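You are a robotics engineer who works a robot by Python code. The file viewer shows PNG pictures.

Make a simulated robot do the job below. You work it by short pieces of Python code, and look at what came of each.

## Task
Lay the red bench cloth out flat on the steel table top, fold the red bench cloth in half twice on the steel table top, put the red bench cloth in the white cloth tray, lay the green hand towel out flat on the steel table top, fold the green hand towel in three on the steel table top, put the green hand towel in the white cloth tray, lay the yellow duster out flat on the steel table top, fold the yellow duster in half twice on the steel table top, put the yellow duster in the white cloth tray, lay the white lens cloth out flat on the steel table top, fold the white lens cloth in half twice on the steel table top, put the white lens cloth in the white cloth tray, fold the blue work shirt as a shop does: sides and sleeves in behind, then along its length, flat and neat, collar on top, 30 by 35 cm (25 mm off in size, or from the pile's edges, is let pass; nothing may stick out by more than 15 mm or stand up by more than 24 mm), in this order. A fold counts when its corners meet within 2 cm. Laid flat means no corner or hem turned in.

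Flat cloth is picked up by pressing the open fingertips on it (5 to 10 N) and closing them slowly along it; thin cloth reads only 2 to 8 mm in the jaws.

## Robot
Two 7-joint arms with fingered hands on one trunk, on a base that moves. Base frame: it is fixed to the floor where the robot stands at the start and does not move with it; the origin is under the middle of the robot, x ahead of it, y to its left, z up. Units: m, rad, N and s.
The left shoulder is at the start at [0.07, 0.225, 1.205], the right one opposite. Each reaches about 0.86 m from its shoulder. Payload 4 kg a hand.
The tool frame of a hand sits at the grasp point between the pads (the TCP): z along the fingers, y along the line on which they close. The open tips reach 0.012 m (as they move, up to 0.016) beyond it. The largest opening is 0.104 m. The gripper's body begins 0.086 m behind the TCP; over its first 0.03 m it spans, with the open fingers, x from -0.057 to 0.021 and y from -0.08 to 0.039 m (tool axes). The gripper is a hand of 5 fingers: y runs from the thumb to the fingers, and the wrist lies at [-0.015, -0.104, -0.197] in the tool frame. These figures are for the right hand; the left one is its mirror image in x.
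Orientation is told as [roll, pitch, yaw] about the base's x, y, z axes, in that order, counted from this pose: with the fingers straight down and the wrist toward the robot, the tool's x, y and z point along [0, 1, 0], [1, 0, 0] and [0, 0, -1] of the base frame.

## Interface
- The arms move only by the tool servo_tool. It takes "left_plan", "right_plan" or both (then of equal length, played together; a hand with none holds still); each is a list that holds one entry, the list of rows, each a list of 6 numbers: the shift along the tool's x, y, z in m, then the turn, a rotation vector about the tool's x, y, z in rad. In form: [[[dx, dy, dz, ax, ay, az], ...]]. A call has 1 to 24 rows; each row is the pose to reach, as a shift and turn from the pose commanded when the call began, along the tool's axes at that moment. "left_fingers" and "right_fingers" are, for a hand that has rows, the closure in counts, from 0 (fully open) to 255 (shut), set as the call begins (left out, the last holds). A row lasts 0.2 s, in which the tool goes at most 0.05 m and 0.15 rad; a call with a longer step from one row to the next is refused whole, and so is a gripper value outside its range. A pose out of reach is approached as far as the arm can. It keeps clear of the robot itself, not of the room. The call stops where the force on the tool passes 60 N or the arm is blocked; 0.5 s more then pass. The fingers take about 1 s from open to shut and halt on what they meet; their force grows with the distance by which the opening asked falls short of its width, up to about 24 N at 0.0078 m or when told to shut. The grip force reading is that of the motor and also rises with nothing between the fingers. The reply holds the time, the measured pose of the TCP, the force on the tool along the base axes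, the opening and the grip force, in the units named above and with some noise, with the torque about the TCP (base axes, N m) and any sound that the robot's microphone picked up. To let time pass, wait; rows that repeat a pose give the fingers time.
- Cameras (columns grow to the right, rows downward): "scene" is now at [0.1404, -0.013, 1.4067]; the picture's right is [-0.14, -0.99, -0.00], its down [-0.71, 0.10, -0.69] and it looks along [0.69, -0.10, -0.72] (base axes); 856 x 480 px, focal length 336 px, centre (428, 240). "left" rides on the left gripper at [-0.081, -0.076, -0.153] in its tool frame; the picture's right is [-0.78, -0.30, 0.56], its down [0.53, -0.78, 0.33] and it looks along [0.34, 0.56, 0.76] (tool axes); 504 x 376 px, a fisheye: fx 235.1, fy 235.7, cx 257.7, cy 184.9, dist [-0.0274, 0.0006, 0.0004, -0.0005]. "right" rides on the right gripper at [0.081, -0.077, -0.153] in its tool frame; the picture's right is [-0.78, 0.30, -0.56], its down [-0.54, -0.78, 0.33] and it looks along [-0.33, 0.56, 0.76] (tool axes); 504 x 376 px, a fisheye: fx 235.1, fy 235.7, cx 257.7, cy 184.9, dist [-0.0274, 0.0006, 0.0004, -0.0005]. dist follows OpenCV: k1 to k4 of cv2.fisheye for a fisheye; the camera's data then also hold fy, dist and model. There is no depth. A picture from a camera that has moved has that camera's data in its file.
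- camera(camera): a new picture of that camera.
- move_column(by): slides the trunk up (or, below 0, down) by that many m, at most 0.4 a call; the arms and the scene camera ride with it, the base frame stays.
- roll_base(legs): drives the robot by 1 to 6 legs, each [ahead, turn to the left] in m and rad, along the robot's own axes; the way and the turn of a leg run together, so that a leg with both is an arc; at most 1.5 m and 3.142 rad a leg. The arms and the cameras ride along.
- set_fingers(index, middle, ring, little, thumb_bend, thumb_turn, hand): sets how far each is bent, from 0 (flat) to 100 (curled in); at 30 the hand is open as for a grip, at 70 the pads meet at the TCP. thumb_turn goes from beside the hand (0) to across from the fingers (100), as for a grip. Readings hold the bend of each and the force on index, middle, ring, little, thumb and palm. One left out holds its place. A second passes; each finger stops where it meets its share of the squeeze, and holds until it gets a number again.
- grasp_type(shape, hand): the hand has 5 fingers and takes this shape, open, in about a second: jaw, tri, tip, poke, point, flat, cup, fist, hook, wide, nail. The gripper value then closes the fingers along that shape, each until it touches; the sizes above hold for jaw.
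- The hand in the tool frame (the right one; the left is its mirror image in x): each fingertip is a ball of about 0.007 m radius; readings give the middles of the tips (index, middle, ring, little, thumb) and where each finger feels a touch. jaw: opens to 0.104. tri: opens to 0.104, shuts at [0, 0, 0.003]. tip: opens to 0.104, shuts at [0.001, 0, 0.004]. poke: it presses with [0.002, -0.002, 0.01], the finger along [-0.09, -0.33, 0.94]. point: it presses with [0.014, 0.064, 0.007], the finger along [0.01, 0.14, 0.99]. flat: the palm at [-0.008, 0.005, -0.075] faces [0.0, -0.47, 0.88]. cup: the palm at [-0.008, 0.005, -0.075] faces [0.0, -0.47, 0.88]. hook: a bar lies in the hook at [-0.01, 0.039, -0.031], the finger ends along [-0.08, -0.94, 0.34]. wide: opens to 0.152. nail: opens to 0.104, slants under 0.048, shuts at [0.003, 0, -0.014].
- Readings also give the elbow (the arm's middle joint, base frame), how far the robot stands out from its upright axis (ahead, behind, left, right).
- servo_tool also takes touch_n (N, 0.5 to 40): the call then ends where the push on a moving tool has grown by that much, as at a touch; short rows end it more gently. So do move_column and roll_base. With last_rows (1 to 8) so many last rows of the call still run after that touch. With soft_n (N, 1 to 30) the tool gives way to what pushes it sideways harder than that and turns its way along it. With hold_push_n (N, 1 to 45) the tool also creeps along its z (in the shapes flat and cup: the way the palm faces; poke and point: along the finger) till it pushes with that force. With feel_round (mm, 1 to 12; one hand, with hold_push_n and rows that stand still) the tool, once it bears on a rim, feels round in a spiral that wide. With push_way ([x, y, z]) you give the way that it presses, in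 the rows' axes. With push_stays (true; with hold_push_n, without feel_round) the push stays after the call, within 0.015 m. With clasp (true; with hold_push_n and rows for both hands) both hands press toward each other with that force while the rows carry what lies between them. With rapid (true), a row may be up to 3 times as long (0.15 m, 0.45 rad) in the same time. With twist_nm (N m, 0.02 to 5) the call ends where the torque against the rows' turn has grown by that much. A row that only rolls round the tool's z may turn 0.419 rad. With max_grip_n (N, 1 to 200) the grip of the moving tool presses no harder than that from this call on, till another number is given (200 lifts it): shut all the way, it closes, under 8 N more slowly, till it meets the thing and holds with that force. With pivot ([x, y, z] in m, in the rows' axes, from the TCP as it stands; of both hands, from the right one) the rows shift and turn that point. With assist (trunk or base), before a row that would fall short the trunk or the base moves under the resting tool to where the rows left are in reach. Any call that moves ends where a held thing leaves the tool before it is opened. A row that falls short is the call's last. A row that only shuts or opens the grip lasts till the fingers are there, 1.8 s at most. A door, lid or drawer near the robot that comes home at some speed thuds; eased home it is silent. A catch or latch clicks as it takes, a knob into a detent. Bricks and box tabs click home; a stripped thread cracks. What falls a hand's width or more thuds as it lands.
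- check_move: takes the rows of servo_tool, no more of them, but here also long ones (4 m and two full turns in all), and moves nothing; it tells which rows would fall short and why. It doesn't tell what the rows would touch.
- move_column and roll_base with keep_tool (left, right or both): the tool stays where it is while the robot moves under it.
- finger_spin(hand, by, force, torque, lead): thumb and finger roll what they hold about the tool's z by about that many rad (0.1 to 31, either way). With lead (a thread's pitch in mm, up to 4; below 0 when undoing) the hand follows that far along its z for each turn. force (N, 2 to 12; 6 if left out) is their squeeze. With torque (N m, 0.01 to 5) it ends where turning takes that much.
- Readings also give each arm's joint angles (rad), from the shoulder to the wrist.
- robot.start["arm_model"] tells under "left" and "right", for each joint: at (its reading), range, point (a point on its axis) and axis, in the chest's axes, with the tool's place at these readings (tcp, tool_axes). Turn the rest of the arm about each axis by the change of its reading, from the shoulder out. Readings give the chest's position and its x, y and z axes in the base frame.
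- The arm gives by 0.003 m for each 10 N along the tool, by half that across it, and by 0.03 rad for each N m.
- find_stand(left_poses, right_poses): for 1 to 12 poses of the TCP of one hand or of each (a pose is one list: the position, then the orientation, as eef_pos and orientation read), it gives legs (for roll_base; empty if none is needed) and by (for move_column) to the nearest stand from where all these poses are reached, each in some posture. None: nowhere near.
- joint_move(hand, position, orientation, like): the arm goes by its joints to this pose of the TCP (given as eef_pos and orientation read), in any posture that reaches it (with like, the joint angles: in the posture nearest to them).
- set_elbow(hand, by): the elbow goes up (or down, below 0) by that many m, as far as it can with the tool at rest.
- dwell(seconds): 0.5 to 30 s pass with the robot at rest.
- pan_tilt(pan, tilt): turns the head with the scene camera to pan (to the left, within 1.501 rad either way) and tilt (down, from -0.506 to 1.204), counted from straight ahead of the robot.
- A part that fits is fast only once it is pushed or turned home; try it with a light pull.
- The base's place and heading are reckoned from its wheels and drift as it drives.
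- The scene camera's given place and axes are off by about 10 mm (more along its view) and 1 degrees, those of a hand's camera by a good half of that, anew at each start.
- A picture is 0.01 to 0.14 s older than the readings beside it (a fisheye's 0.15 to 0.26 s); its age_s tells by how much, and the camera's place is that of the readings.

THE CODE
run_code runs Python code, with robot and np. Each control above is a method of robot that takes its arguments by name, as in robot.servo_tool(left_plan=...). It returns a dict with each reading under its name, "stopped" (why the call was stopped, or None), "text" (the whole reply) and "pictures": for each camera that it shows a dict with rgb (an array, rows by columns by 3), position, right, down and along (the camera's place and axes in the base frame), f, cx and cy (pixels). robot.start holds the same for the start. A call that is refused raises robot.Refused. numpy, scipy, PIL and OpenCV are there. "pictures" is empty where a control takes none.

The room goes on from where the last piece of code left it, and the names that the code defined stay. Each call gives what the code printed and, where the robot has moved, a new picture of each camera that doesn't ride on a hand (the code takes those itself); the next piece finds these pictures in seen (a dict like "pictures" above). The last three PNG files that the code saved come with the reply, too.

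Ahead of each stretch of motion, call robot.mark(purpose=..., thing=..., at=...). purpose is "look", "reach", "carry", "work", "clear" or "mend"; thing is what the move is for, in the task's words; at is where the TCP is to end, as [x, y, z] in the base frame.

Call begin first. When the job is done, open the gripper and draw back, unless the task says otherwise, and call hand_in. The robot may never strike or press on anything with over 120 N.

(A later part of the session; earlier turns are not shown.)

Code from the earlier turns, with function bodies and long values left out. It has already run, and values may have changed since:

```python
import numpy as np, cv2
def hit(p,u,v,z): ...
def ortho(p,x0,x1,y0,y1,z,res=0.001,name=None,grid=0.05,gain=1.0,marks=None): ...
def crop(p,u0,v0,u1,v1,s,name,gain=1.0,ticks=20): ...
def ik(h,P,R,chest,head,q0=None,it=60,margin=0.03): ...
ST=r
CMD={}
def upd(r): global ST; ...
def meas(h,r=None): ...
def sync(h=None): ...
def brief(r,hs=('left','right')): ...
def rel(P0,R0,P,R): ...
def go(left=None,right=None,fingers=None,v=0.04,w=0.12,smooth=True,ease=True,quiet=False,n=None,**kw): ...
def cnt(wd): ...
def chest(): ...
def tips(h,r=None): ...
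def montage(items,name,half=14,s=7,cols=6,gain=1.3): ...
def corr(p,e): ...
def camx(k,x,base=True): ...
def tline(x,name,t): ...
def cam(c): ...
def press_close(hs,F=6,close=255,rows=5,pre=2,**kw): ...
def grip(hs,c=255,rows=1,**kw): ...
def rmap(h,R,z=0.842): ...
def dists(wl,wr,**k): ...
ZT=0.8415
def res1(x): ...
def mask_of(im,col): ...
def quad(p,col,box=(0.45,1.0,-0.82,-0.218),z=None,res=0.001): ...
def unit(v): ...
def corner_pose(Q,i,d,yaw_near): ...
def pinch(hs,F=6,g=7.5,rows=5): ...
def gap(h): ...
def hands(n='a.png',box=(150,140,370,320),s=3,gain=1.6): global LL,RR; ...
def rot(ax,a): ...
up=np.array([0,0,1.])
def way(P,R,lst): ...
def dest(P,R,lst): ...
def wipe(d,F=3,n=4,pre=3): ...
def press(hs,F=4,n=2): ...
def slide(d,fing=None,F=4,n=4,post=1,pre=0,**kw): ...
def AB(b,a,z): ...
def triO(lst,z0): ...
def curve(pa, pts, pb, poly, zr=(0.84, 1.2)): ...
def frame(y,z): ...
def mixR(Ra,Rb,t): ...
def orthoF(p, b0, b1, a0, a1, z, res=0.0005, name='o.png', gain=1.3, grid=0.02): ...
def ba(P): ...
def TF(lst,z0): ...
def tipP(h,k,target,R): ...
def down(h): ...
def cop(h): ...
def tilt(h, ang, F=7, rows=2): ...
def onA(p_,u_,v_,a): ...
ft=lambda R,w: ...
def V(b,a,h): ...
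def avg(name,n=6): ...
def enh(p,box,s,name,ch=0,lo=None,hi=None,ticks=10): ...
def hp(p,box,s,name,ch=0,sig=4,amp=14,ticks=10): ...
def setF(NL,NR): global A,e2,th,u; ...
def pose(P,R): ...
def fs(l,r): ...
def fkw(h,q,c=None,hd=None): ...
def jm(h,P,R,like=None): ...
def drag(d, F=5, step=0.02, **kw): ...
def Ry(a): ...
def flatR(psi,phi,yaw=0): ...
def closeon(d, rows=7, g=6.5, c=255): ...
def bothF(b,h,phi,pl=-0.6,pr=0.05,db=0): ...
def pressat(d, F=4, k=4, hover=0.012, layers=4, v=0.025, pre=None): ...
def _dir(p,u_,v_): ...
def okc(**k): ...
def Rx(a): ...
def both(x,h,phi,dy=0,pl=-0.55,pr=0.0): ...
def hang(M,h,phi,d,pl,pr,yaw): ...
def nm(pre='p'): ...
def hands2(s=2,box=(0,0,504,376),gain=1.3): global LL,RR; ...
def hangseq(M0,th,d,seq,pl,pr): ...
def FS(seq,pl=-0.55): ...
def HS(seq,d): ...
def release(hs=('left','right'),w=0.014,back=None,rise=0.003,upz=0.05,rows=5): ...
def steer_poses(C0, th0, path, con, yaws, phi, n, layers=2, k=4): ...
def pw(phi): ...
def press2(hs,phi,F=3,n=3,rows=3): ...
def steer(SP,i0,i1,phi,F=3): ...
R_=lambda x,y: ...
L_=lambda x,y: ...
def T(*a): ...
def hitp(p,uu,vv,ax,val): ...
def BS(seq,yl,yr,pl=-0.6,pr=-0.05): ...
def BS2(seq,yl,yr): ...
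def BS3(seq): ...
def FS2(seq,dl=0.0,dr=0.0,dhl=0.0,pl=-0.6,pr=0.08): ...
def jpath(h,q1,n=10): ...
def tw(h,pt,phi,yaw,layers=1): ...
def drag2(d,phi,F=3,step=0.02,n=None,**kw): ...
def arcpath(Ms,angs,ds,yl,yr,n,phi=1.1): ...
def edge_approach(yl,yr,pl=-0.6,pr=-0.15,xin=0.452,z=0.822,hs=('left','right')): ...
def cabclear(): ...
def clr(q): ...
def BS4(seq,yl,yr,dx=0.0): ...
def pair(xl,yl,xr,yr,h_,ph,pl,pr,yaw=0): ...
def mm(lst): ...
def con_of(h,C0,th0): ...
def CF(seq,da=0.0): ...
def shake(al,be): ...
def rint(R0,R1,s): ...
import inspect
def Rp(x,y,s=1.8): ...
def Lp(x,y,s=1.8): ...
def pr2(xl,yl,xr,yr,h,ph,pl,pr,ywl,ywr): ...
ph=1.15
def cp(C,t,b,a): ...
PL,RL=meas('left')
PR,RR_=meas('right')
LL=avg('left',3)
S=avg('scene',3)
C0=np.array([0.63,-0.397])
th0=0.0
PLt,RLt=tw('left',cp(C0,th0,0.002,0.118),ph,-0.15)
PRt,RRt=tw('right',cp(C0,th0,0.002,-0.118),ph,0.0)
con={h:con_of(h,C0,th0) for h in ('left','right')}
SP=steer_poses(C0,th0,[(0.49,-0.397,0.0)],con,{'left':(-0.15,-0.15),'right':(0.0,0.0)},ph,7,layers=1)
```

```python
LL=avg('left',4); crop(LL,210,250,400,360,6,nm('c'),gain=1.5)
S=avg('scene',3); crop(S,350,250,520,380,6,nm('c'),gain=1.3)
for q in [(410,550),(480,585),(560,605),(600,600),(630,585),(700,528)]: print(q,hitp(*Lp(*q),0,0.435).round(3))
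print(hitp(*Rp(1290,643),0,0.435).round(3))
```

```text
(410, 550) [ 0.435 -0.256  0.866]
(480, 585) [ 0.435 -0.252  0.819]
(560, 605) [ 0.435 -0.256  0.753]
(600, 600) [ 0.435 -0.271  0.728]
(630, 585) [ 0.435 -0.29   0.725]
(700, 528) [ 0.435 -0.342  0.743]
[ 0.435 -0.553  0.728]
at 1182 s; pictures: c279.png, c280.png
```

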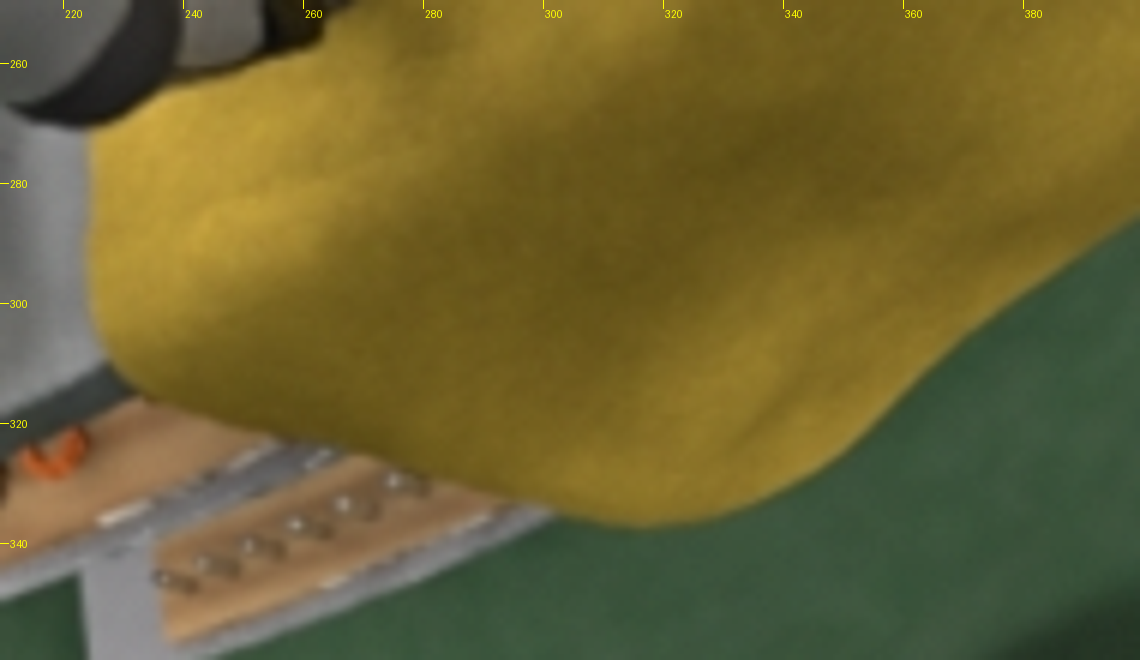

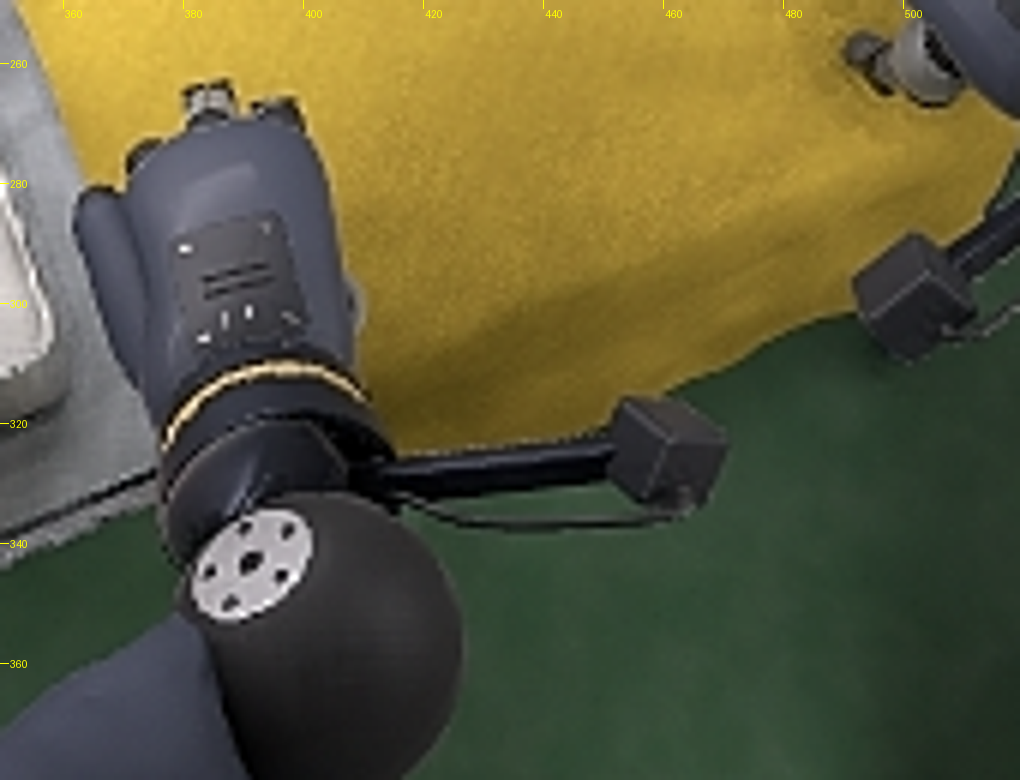

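```python
C1=np.array([0.49,-0.397])
SP=steer_poses(C1,0.0,[(0.54,-0.407,0.0),(0.595,-0.445,0.0),(0.645,-0.492,0.0)],con,{'left':(-0.15,-0.25),'right':(0.0,0.0)},ph,10,layers=1)
steer(SP,0,10,ph)
PL,RL=meas('left'); PR,RR_=meas('right')
r=go(left=[(PL+up*0.035,RL),(np.array([0.555,-0.355,0.905]),RL)],right=[(PR+up*0.035,RR_),(np.array([0.565,-0.60,0.905]),RR_)],v=0.035)
LL=avg('left',3); crop(LL,220,200,400,350,6,nm('c'),gain=1.1); ortho(LL,0.42,0.66,-0.52,-0.28,ZT+0.002,res=0.0003,name=nm('o'))
```

```text
left p [0.6632, -0.3801, 0.86] o [0.005, -0.415, -0.245] F [0.7, 0.5, 2.1] w 0.0232 gf 0.1 ff [0.1, 0.1, 0.0, 0.1, 0.0, 0.0] el [0.3488, -0.0502, 1.0192]
right p [0.6639, -0.6098, 0.8609] o [-0.002, -0.424, 0.001] F [0.3, 0.6, 1.6] w 0.0249 gf 0.0 ff [0.1, 0.0, 0.0, 0.0, 0.0, 0.0] el [0.2077, -0.6427, 1.1241]
t 1184.6 stopped None 
left p [0.556, -0.3582, 0.9035] o [0.001, -0.42, -0.243] F [-0.5, -0.1, -0.6] w 0.0227 gf 0.0 ff [0.0, 0.0, 0.0, 0.0, 0.1, 0.0] el [0.2832, -0.0084, 0.996]
right p [0.5644, -0.6023, 0.9036] o [-0.004, -0.426, 0.001] F [-0.1, -0.3, -0.1] w 0.0247 gf 0.1 ff [0.1, 0.1, 0.0, 0.1, 0.1, 0.0] el [0.0981, -0.6796, 1.1327]
t 1186.5 stopped None
at 1186 s; pictures: scene, c281.png, o282.png
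```

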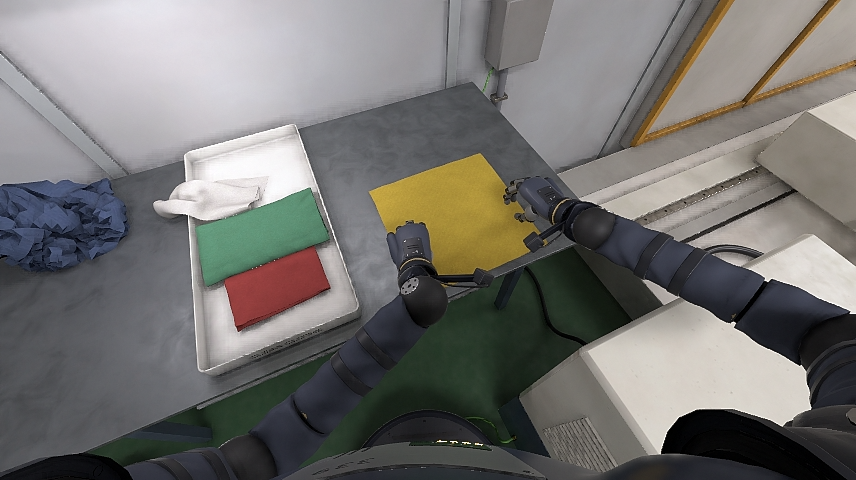

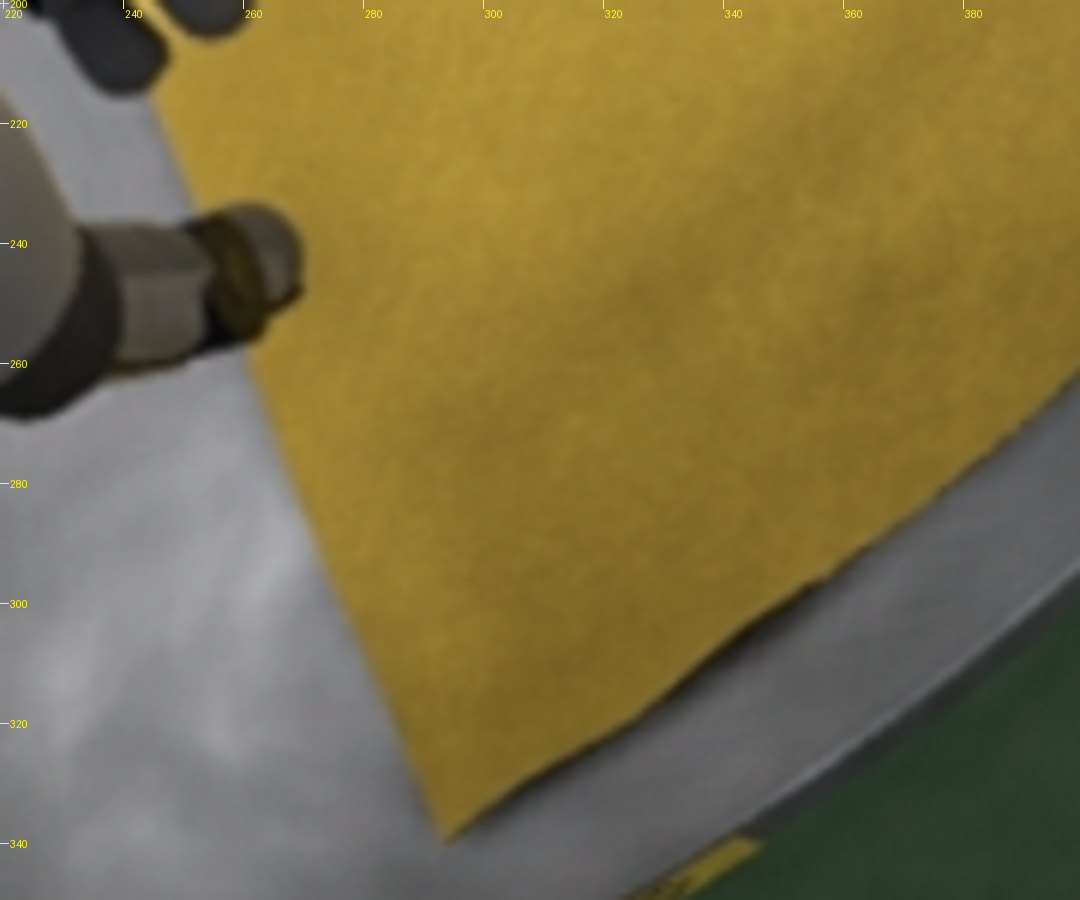

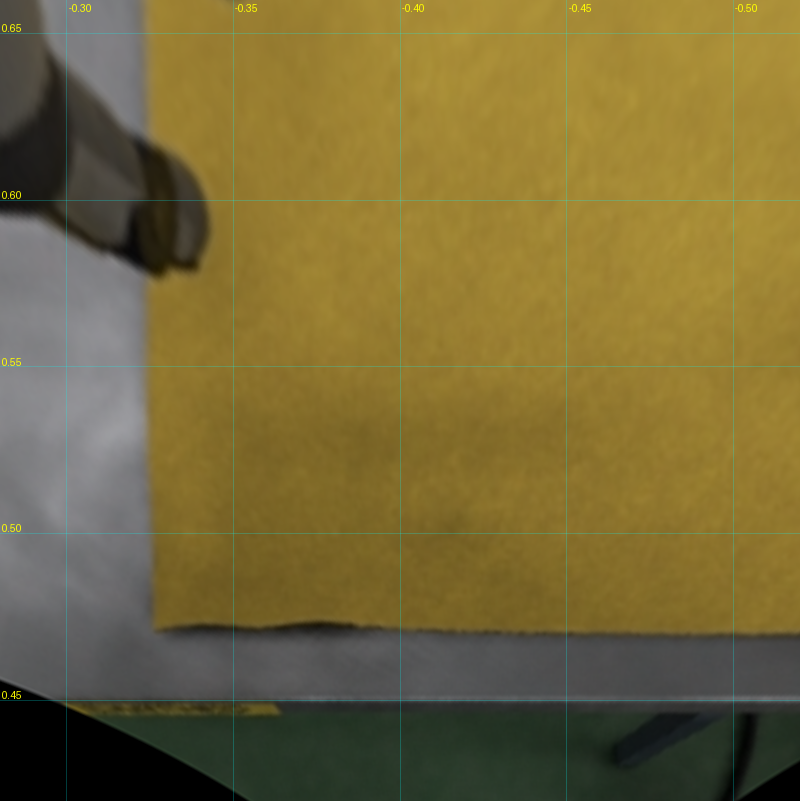

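```python
S=avg('scene',3); ortho(S,0.42,0.87,-0.75,-0.25,ZT+0.002,res=0.0005,name=nm('o'))
RR=cam('right'); crop(RR,0,0,504,376,2,nm('c'),gain=1.3)
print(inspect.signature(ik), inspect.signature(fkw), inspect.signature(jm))
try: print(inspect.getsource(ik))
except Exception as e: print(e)
```

```text
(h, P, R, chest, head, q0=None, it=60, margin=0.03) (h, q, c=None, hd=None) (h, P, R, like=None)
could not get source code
at 1186 s; pictures: o283.png, c284.png
```

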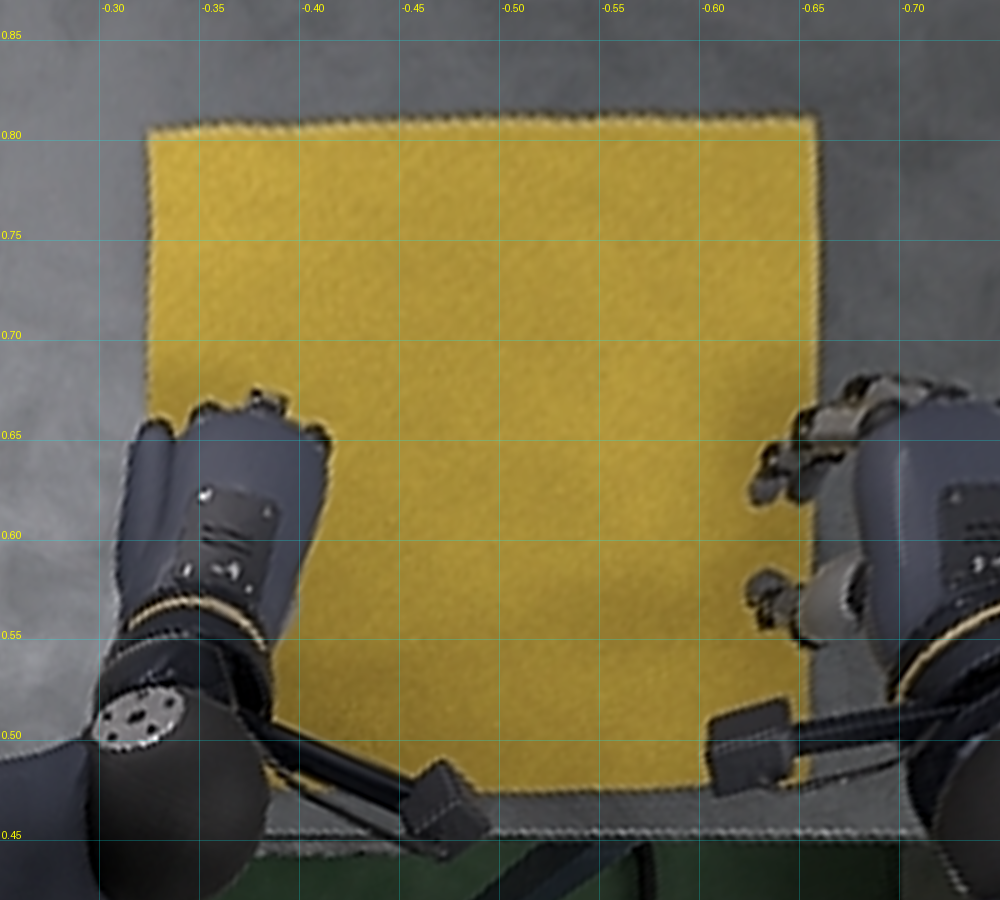

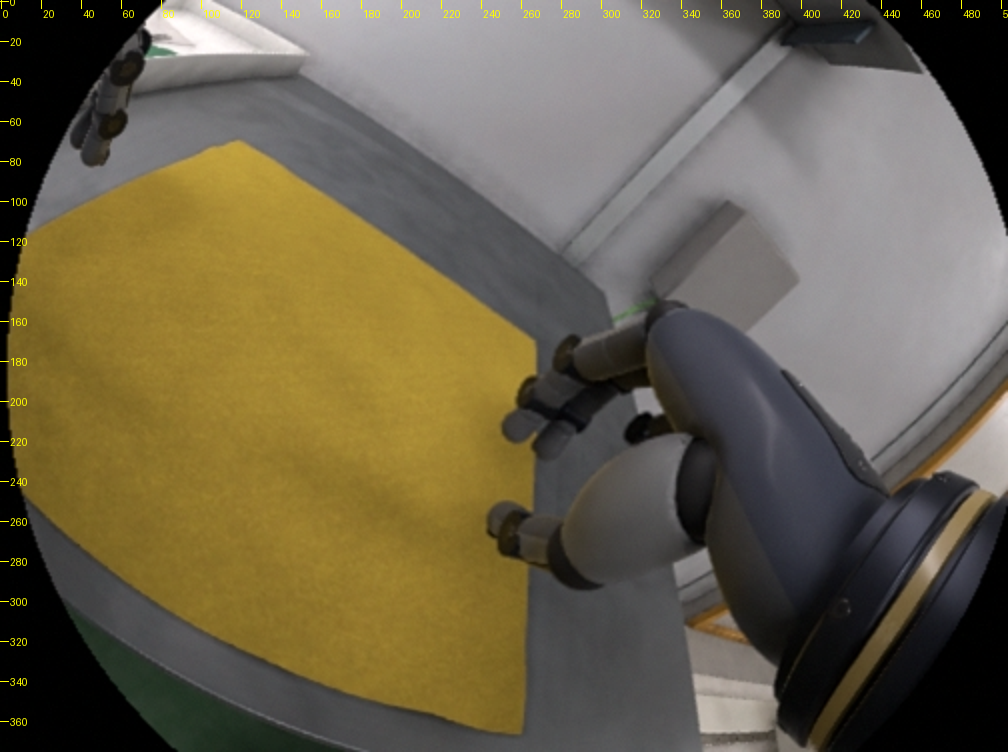

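```python
c_,hd_=chest()
def cabq(q):
    P,R,J=fkw('right',np.array(q)); m=9
    for a,b in ((J[3],J[4]),(J[4],J[5]),(J[5],J[6])):
        for s in np.linspace(0,1,8):
            c=a+(b-a)*s; m=min(m,np.linalg.norm([max(0,c[0]-0.245),max(0,c[1]+0.535),max(0,c[2]-0.88)]))
    return round(float(m),3),np.round(J[3],3),np.round(J[5],3)
q0=np.array(ST['right_joint angles']); print(q0)
rng=np.random.default_rng(0)
for y in (-0.52,):
  for psi in (-0.3,-0.45,-0.6):
    for x in (0.385,0.455):
        outs=[]
        for k in range(8):
            o=ik('right',np.array([x,y+(0.455-x)*np.tan(-psi)*0.5,0.824]),flatR(psi,0.2),c_,hd_,q0=q0+rng.normal(0,0.35,7)*(k>0))
            outs.append(o)
        if psi==-0.3 and x==0.385: print(outs[0])
        good=[o for o in outs if o[1]<0.003] if not isinstance(outs[0],np.ndarray) else outs
        print(y,psi,x,[cabq(o[0])[0] for o in good], [cabq(o[0])[1][1] for o in good], cabq(good[0][0])[2] if good else None)
```

```text
[ 0.483  0.901 -0.976  1.646  0.126 -0.339  0.911]
(array([-0.2452, -0.2445,  0.5479,  1.0559, -0.6533,  1.4079,  0.3234]), 0.00027407071196047545, array([ 0.0503, -0.3217,  1.0059]))
-0.52 -0.3 0.385 [0.057, 0.015, 0.057, 0.057, 0.057, 0.046, 0.057, 0.019] [np.float64(-0.322), np.float64(-0.565), np.float64(-0.383), np.float64(-0.327), np.float64(-0.337), np.float64(-0.505), np.float64(-0.455), np.float64(-0.556)] [ 0.175 -0.465  0.76 ]
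-0.52 -0.3 0.455 [0.057, 0.057, 0.057, 0.057, 0.057, 0.057, 0.057, 0.049] [np.float64(-0.343), np.float64(-0.441), np.float64(-0.337), np.float64(-0.347), np.float64(-0.405), np.float64(-0.358), np.float64(-0.342), np.float64(-0.489)] [ 0.245 -0.476  0.76 ]
-0.52 -0.45 0.385 [0.085, 0.069, 0.082, 0.058, 0.085, 0.085, 0.051, 0.085] [np.float64(-0.306), np.float64(-0.486), np.float64(-0.465), np.float64(-0.505), np.float64(-0.302), np.float64(-0.306), np.float64(-0.517), np.float64(-0.344)] [ 0.184 -0.431  0.758]
-0.52 -0.45 0.455 [0.084, 0.084, 0.084, 0.067, 0.084, 0.043, 0.029, 0.084] [np.float64(-0.329), np.float64(-0.327), np.float64(-0.356), np.float64(-0.477), np.float64(-0.335), np.float64(-0.518), np.float64(-0.552), np.float64(-0.327)] [ 0.254 -0.448  0.758]
-0.52 -0.6 0.385 [0.113, 0.082, 0.113, 0.113, 0.113, 0.086, 0.113, 0.089] [np.float64(-0.296), np.float64(-0.483), np.float64(-0.407), np.float64(-0.302), np.float64(-0.302), np.float64(-0.475), np.float64(-0.349), np.float64(-0.472)] [ 0.196 -0.397  0.756]
-0.52 -0.6 0.455 [0.109, 0.109, 0.109, 0.056, 0.065, 0.109, 0.109, 0.109] [np.float64(-0.319), np.float64(-0.319), np.float64(-0.326), np.float64(-0.511), np.float64(-0.495), np.float64(-0.319), np.float64(-0.324), np.float64(-0.323)] [ 0.266 -0.421  0.756]
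at 1186 s; pictures: none, as the robot has not moved
```

```python
C0=np.array([0.641,-0.491]); th0=0.005
PLt,RLt=tw('left',cp(C0,th0,-0.085,0.125),ph,-0.22); PRt,RRt=tw('right',cp(C0,th0,-0.085,-0.118),ph,0.0)
robot.mark(purpose='work',thing='yellow duster',at=[0.52,-0.38,0.86])
r=go(left=[(PLt+up*0.002,RLt)],right=[(PRt+up*0.002,RRt)],v=0.03)
press2(('left','right'),ph)
con={h:con_of(h,C0,th0) for h in ('left','right')}; print(con)
SP=steer_poses(C0,th0,[(0.625,-0.42,0.0),(0.5875,-0.384,0.0)],con,{'left':(-0.22,-0.1),'right':(0.0,-0.1)},ph,8,layers=1)
steer(SP,0,8,ph); print(cabclear())
S=avg('scene',3); ortho(S,0.38,0.83,-0.65,-0.15,ZT+0.002,res=0.0005,name=nm('o')); hands2(s=1.8)
```

```text
left p [0.573, -0.3725, 0.8616] o [-0.008, -0.425, -0.216] F [0.0, 0.6, -0.3] w 0.0227 gf 0.0 ff [0.0, 0.0, 0.0, 0.1, 0.0, 0.0] el [0.295, -0.0309, 0.9966]
right p [0.5733, -0.6106, 0.8617] o [0.0, -0.424, 0.001] F [0.7, 0.1, -0.8] w 0.0249 gf 0.1 ff [0.1, 0.0, 0.0, 0.0, 0.1, 0.0] el [0.1124, -0.6641, 1.1159]
t 1187.5 stopped None 
press [([0.5732, -0.3724, 0.8593], [-0.1, 1.0, 2.7], [0.0, 0.0, 0.0, 0.0, 0.0, 0.0]), ([0.5733, -0.6109, 0.8594], [-0.4, -0.1, 3.8], [0.1, 0.0, 0.0, 0.0, 0.1, 0.0])]
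{'left': (np.float64(-0.08298394885100341), np.float64(0.12259585861939647)), 'right': (np.float64(-0.08403989248222671), np.float64(-0.11929703576279785))}
left p [0.521, -0.2641, 0.8614] o [-0.007, -0.424, -0.106] F [0.9, 0.1, 4.2] w 0.0247 gf 0.2 ff [0.0, 0.0, 0.0, 0.1, 0.1, 0.0] el [0.2314, 0.0591, 0.9939]
right p [0.5177, -0.5053, 0.8605] o [0.003, -0.426, -0.098] F [0.5, -0.4, 5.3] w 0.0251 gf 0.0 ff [0.1, 0.0, 0.0, 0.0, 0.1, 0.1] el [0.0534, -0.603, 1.056]
t 1190.7 stopped None 
0.129
at 1191 s; pictures: scene, o285.png, h286.png
```

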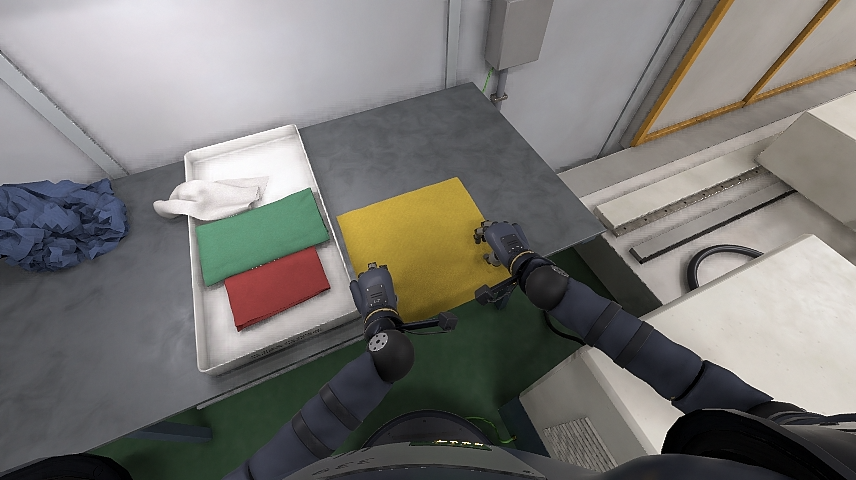

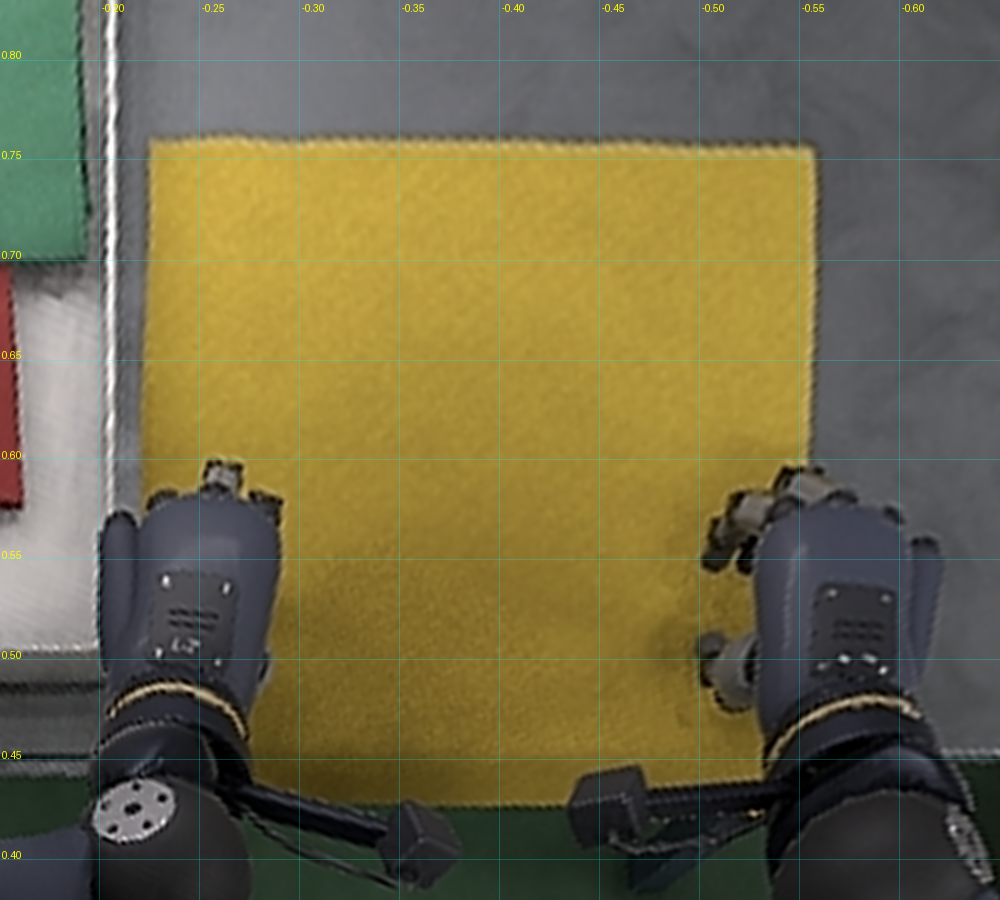

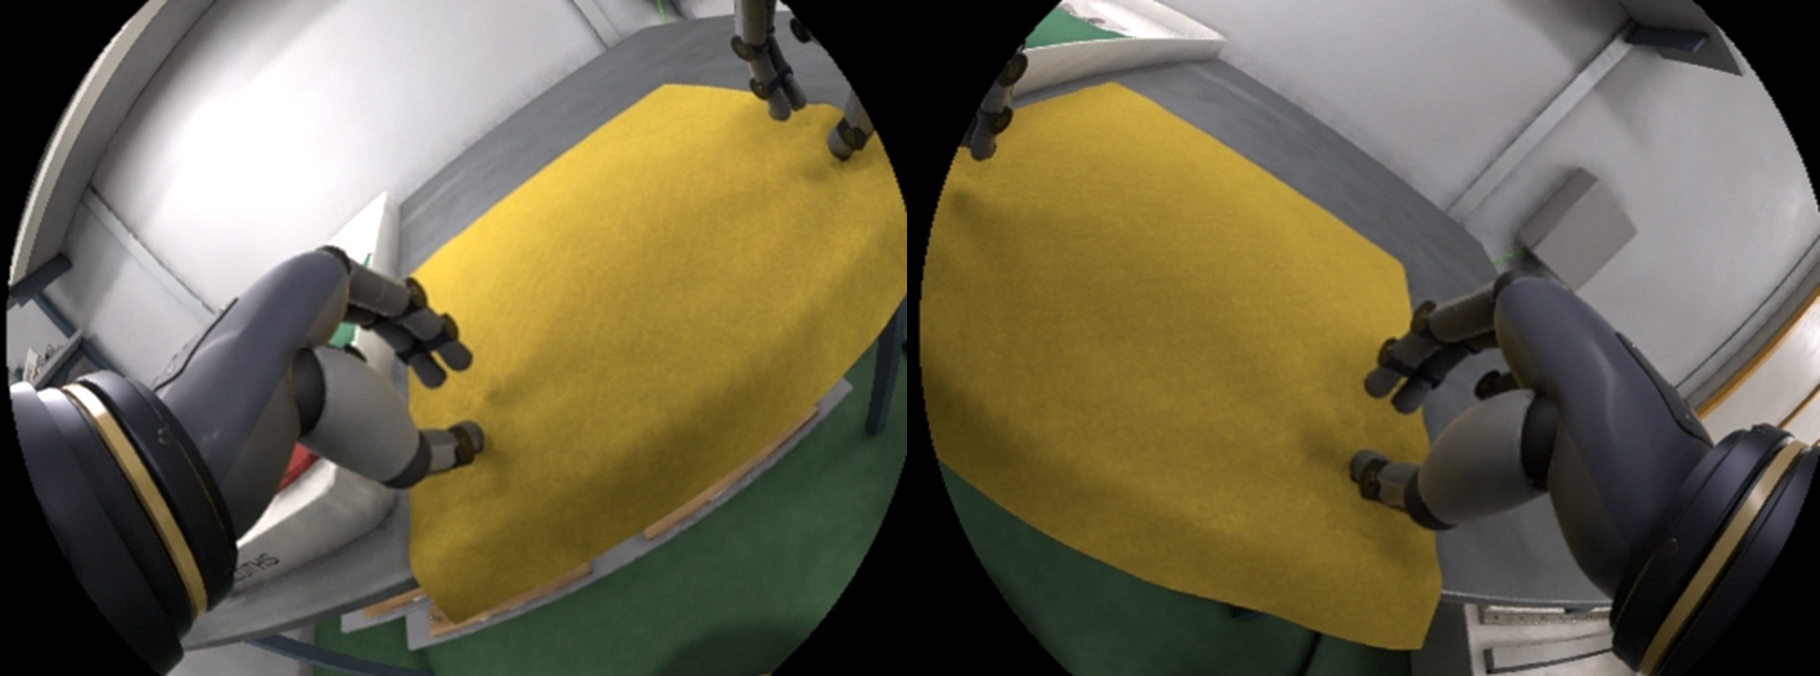

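```python
W=edge_approach(-0.246,-0.518,pl=-0.6,pr=-0.45,xin=0.455,z=0.822)
W['right'][2]=(np.array([0.385,-0.495,0.878]),W['right'][2][1]); W['right'][3]=(np.array([0.384,-0.497,0.826]),W['right'][3][1])
robot.mark(purpose='reach',thing='yellow duster',at=[0.44,-0.38,0.845])
r=go(left=W['left'][:1],right=W['right'][:1],v=0.03,quiet=True)
r=go(left=W['left'][1:2],right=W['right'][1:2],fingers={'left':cnt(0.064),'right':cnt(0.064)},v=0.035); print(cabclear())
```

```text
left p [0.4287, -0.2505, 0.9132] o [-0.325, -0.821, -0.255] F [0.2, 0.2, 0.3] w 0.062 gf 0.0 ff [0.0, 0.0, 0.1, 0.0, 0.1, 0.1] el [0.2329, 0.1739, 1.0369]
right p [0.4375, -0.4986, 0.9136] o [-0.361, -0.766, -0.005] F [-0.1, -0.8, -0.5] w 0.0626 gf 0.1 ff [0.1, 0.1, 0.0, 0.0, 0.0, 0.0] el [-0.0657, -0.4952, 1.0457]
t 1193.7 stopped None 
0.126
at 1194 s; pictures: scene
```

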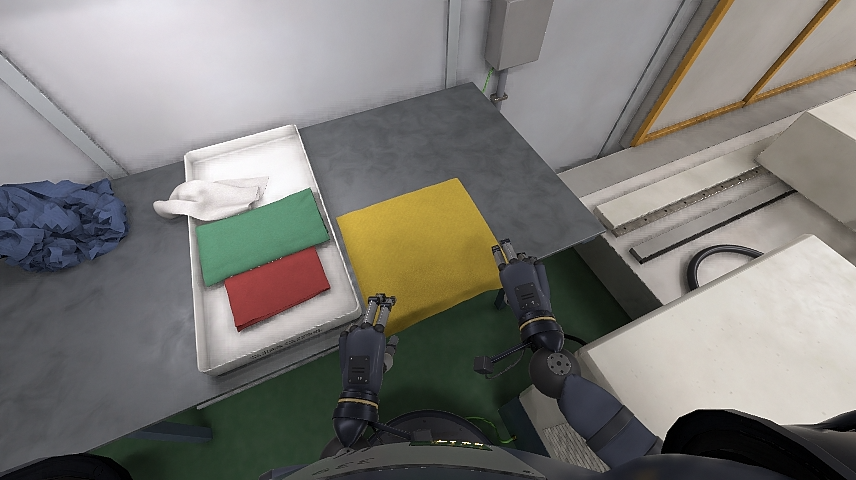

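```python
r=go(left=W['left'][2:3],right=W['right'][2:3],v=0.03); print(cabclear(), ST['right_joint angles'])
```

```text
left p [0.3895, -0.2363, 0.877] o [-0.53, -1.15, -0.056] F [-0.7, -0.8, 1.0] w 0.062 gf 0.1 ff [0.0, 0.0, 0.0, 0.0, 0.1, 0.0] el [0.2276, 0.1434, 1.0206]
right p [0.3861, -0.4958, 0.877] o [-0.458, -1.148, 0.01] F [0.4, 0.0, -0.6] w 0.0626 gf 0.1 ff [0.1, 0.0, 0.1, 0.1, 0.1, 0.0] el [-0.0603, -0.5075, 1.043]
t 1195.3 stopped None 
0.088 [-0.393, 0.483, -0.656, 1.599, -2.204, -1.079, 2.274]
at 1195 s; pictures: scene
```

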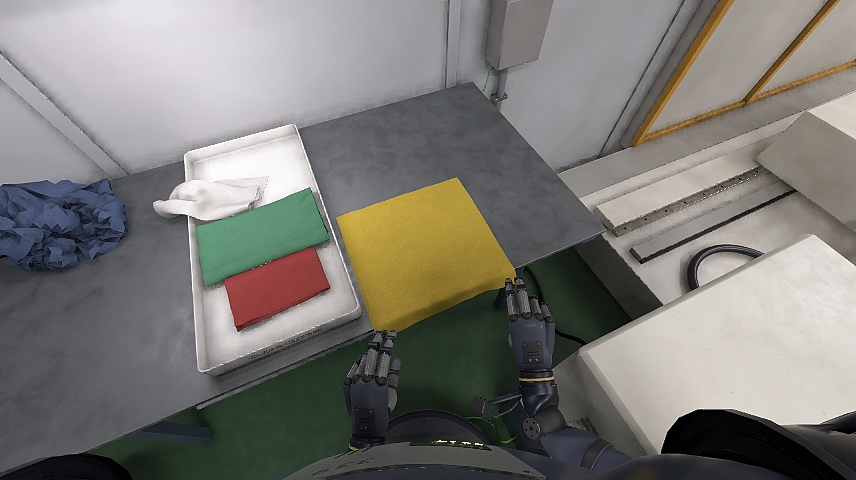

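```python
r=upd(robot.set_elbow(hand='right',by=-0.08)); brief(r,['right']); sync(); print(cabclear(), ST['right_joint angles'], r['text'][-300:])
print([ (j['range']) for j in robot.start['arm_model']['right']['joints']] if isinstance(robot.start['arm_model']['right'],dict) and 'joints' in robot.start['arm_model']['right'] else robot.start['arm_model']['right'])
```

```text
right p [0.3863, -0.4955, 0.877] o [-0.46, -1.143, 0.009] F [0.5, 0.4, -0.1] w 0.0626 gf 0.1 ff [0.1, 0.0, 0.0, 0.0, 0.0, 0.0] el [-0.0778, -0.4384, 1.0385]
t 1196.2 stopped None 
0.094 [-0.511, 0.286, -0.375, 1.595, -2.538, -0.909, 2.477] p): [-0.819, 0.121]
robot x, y, heading: [0.0942, -0.1712, -0.36]
stands out: [0.413, 0.27, 0.42, 0.381]
chest position: [0.0969, -0.1734, 1.3245]
chest axes: [[0.9352, -0.3541, 0.0001], [0.3541, 0.9352, -0.0004], [0.0, 0.0004, 1.0]]
head pan, tilt: [-0.052, 1.0]
stops so far: 6, the hardest at 80 N
{'at': [0.22899, 1.28177, 0.56235, 2.0347, 1.38841, -1.80101, 0.30561], 'range': [[-1.15192, 2.96706], [-0.40143, 2.56563], [-2.56563, 2.56563], [0.03491, 2.51327], [-2.86234, 2.86234], [-2.00713, 2.00713], [-3.00197, 3.00197]], 'point': [[0.0698, -0.1548, 0.0001], [0.0698, -0.2248, 0.0001], [0.0762, -0.3197, -0.0273], [0.1053, -0.5441, -0.0776], [0.1727, -0.5336, -0.0029], [0.3, -0.4718, 0.1534], [0.3331, -0.4717, 0.1094]], 'axis': [[0.0, -1.0, 0.0002], [-0.9739, 0.0, -0.2271], [0.0647, -0.9586, -0.2773], [-0.7035, -0.2409, 0.6686], [0.604, 0.2932, 0.7411], [0.2408, -0.9536, 0.181], [0.6019, 0.0004, -0.7985]], 'slides': [False, False, False, False, False, False, False], 'tcp': [0.4045, -0.4567, -0.0439], 'tool_axes': [[-0.0005, 1.0, 0.0001], [1.0, 0.0005, 0.0002], [0.0002, 0.0001, -1.0]]}
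at 1196 s; pictures: scene
```

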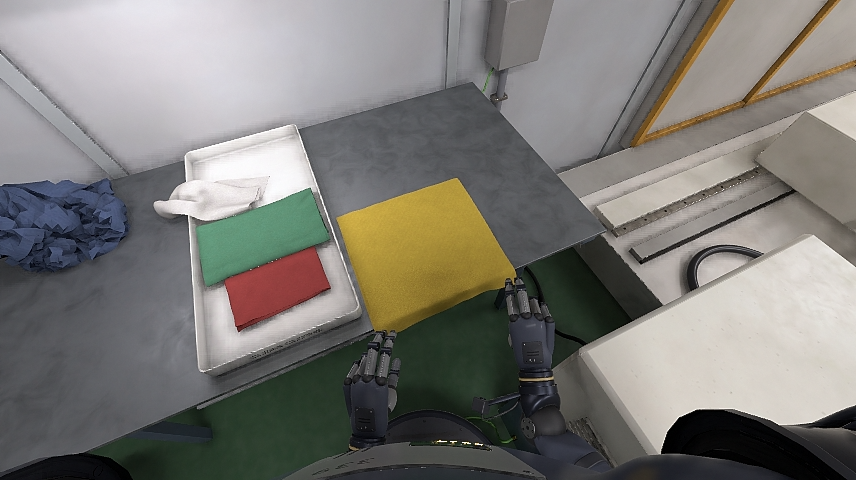

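```python
q=np.array(ST['right_joint angles'])
lift=[(np.array([0.44,-0.518,0.85]),flatR(-0.45,0.2)),(np.array([0.46,-0.518,0.95]),flatR(-0.3,0.45)),(np.array([0.45,-0.518,1.07]),flatR(0.0,0.7)),(np.array([0.41,-0.518,1.17]),flatR(0.35,0.75))]
for P,R in W['right'][3:]+lift:
    o=ik('right',P,R,*chest(),q0=q); q=o[0]; print(np.round(q,2),round(o[1],4),cabq(q)[:2])
print(robot.check_move(right_plan=[[rel(*CMD['right'],P,R) for P,R in W['right'][3:]+lift]])['text'][:400])
```

```text
[-0.28  0.21 -0.47  1.05 -2.62 -1.39  2.73] 0.0 (0.091, array([-0.005, -0.439,  1.007]))
[-0.09  0.16 -0.47  0.89 -2.61 -1.34  2.76] 0.0001 (0.086, array([ 0.058, -0.445,  0.997]))
[-0.2   0.21 -0.45  1.12 -2.6  -1.25  2.71] 0.0001 (0.08, array([ 0.019, -0.45 ,  1.003]))
[-0.41  0.36 -0.3   1.83 -2.41 -0.52  2.48] 0.0001 (0.085, array([-0.056, -0.474,  1.032]))
[-0.42  0.25  0.13  2.35 -2.24  0.49  2.58] 0.0001 (0.17, array([-0.053, -0.448,  1.026]))
[-0.35  0.52  0.44  2.46 -1.73  0.79  2.85] 0.0002 (0.173, array([-0.051, -0.542,  1.053]))
every row is in reach
right fingertips at the last pose, as now bent (base frame): [[0.436, -0.508, 1.198], [0.441, -0.525, 1.194], [0.372, -0.56, 1.195], [0.37, -0.572, 1.195], [0.384, -0.516, 1.139]]
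at 1196 s; pictures: scene
```

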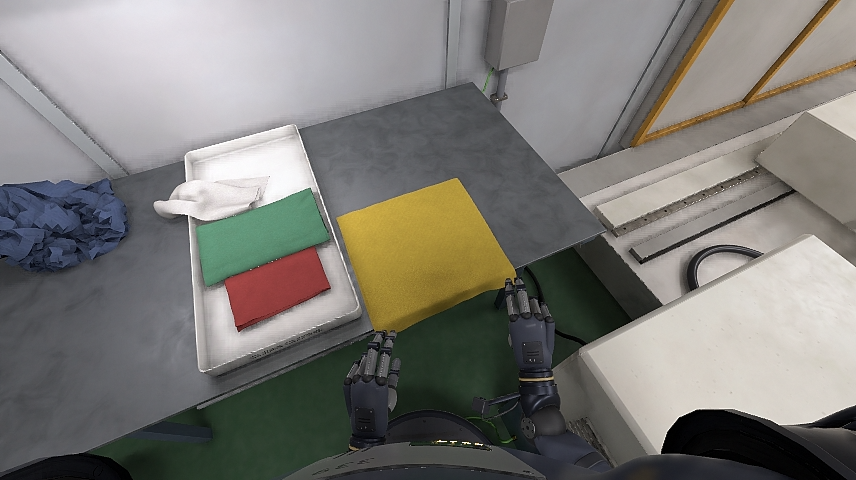

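```python
yl,yr=-0.246,-0.518
seqA=[(0.45,0.10,0.45,0,-0.6,-0.3),(0.45,0.22,0.7,0,-0.75,0.0),(0.405,0.345,0.75,0,-0.9,0.35),(0.40,0.29,0.75,0,-0.9,0.35),(0.48,0.29,0.75,0,-0.7,0.35),(0.58,0.24,0.8,0,-0.5,0.3),(0.635,0.16,0.85,0,-0.4,0.3),(0.56,0.11,0.9,0,-0.4,0.2),(0.49,0.021,0.95,0,-0.4,0.2)]
WL,WR=BS2(seqA,yl,yr)
rowsR=[rel(*CMD['right'],P,R) for P,R in W['right'][3:]+lift[:1]+WR]; rowsL=[rel(*CMD['left'],P,R) for P,R in W['left'][3:]+[(np.array([0.44,yl,0.85]),flatR(-0.6,0.2))]+WL]
print(robot.check_move(right_plan=[rowsR],left_plan=[rowsL])['text'][:900])
```

```text
left hand would fall short: row 6, 7, 8, 9 (row 6: the arm would meet the robot's body; short by 0.094 m and 0.105 rad; another posture of the arm reaches the last pose; with assist the robot looks for a place from which the rows are in reach)
left fingertips at the last pose, as now bent (base frame): [[0.519, -0.253, 0.885], [0.523, -0.237, 0.879], [0.457, -0.199, 0.891], [0.455, -0.186, 0.891], [0.456, -0.245, 0.837]]
right fingertips at the last pose, as now bent (base frame): [[0.523, -0.507, 0.884], [0.525, -0.525, 0.881], [0.455, -0.553, 0.899], [0.452, -0.564, 0.902], [0.459, -0.516, 0.837]]
at 1196 s; pictures: scene
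```

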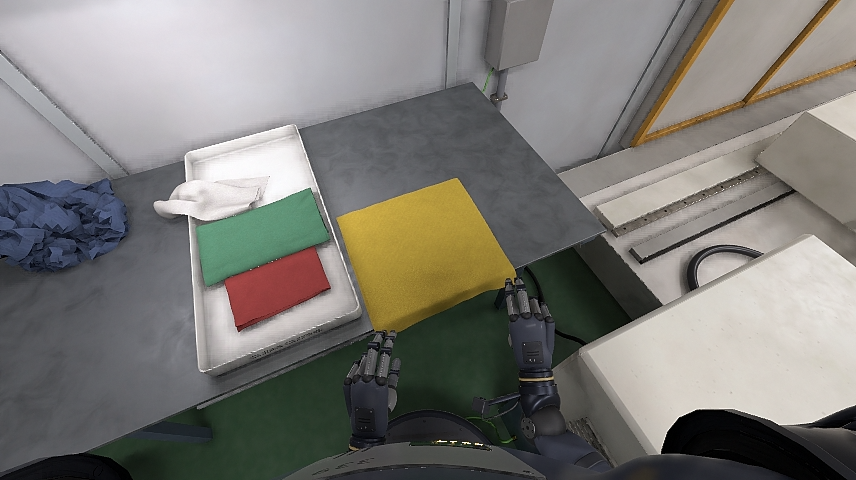

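```python
def CP(seq,yl,yr):
    return [(np.array([x,yl,ZT+h_]),flatR(pl,ph_)) for x,h_,ph_,pl,pr in seq],[(np.array([x,yr,ZT+h_]),flatR(pr,ph_)) for x,h_,ph_,pl,pr in seq]
seqC=[(0.455,0.06,0.4,-0.5,-0.38),(0.50,0.115,0.75,-0.35,-0.2),(0.58,0.14,1.1,-0.2,0.0),(0.655,0.105,1.45,-0.15,0.1),(0.695,0.055,1.65,-0.15,0.12),(0.712,0.03,1.7,-0.15,0.12)]
WL,WR=CP(seqC,yl,yr)
rowsR=[rel(*CMD['right'],P,R) for P,R in W['right'][3:]+lift[:1]+WR]; rowsL=[rel(*CMD['left'],P,R) for P,R in W['left'][3:]+[(np.array([0.44,yl,0.85]),flatR(-0.6,0.2))]+WL]
print(robot.check_move(right_plan=[rowsR],left_plan=[rowsL])['text'][:900])
q=np.array(ST['right_joint angles'])
for P,R in W['right'][3:]+lift[:1]+WR:
    o=ik('right',P,R,*chest(),q0=q); q=o[0]; print(np.round(q,2),round(o[1],4),cabq(q)[:2])
```

```text
every row is in reach
left fingertips at the last pose, as now bent (base frame): [[0.747, -0.252, 0.864], [0.747, -0.236, 0.862], [0.708, -0.21, 0.923], [0.707, -0.198, 0.927], [0.669, -0.243, 0.874]]
right fingertips at the last pose, as now bent (base frame): [[0.75, -0.508, 0.865], [0.75, -0.526, 0.863], [0.712, -0.549, 0.926], [0.711, -0.561, 0.93], [0.672, -0.517, 0.875]]
[-0.28  0.21 -0.47  1.05 -2.62 -1.39  2.73] 0.0 (0.091, array([-0.005, -0.439,  1.007]))
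[-0.09  0.16 -0.47  0.89 -2.61 -1.34  2.76] 0.0001 (0.086, array([ 0.058, -0.445,  0.997]))
[-0.2   0.21 -0.45  1.12 -2.6  -1.25  2.71] 0.0001 (0.08, array([ 0.019, -0.45 ,  1.003]))
[-0.35  0.31 -0.37  1.6  -2.49 -0.76  2.53] 0.0001 (0.072, array([-0.036, -0.464,  1.021]))
[-0.34  0.06 -0.02  2.   -2.36  0.24  2.28] 0.0001 (0.141, array([-0.01 , -0.395,  1.008]))
[ 0.1  -0.19  0.16  1.92 -2.74  1.04  2.51] 0.0 (0.182, array([ 0.153, -0.373,  1.003]))
[ 0.48 -0.03 -0.03  1.44 -2.83  1.21  2.85] 0.0001 (0.178, array([ 0.245, -0.458,  1.041]))
[ 0.72 -0.01 -0.15  0.94 -2.81  1.13  2.91] 0.0002 (0.225, array([ 0.304, -0.484,  1.091]))
[ 0.86 -0.04 -0.16  0.63 -2.81  1.01  2.88] 0.0001 (0.265, array([ 0.335, -0.484,  1.124]))
at 1196 s; pictures: scene
```

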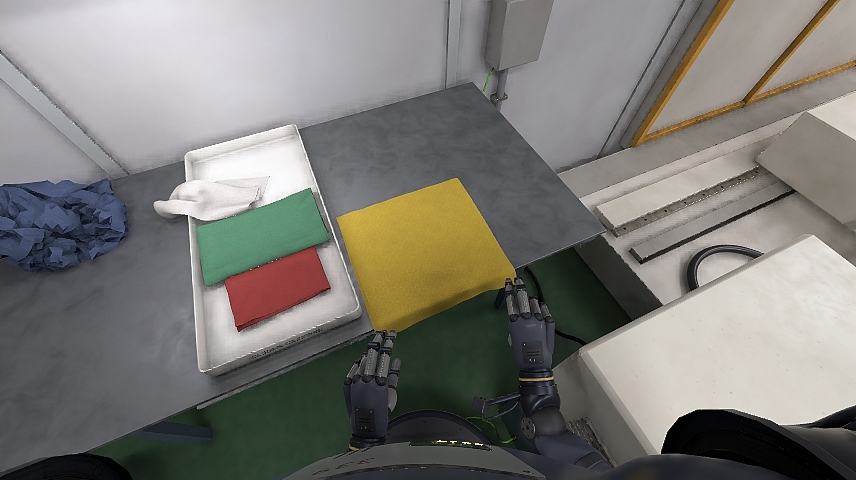

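```python
r=go(left=W['left'][3:4],right=W['right'][3:4],v=0.025); print(cabclear())
hands2(s=1.8)
```

```text
left p [0.3862, -0.2274, 0.8252] o [-0.615, -1.369, 0.017] F [-1.2, -0.1, 1.1] w 0.062 gf 0.1 ff [0.1, 0.0, 0.0, 0.1, 0.0, 0.0] el [0.2337, 0.0815, 1.0014]
right p [0.3832, -0.4974, 0.8261] o [-0.433, -1.379, -0.018] F [0.0, -0.1, 0.5] w 0.0626 gf 0.1 ff [0.1, 0.0, 0.0, 0.1, 0.1, 0.1] el [0.0009, -0.4618, 1.0073]
t 1197.6 stopped None 
0.087
at 1198 s; pictures: scene, h287.png
```

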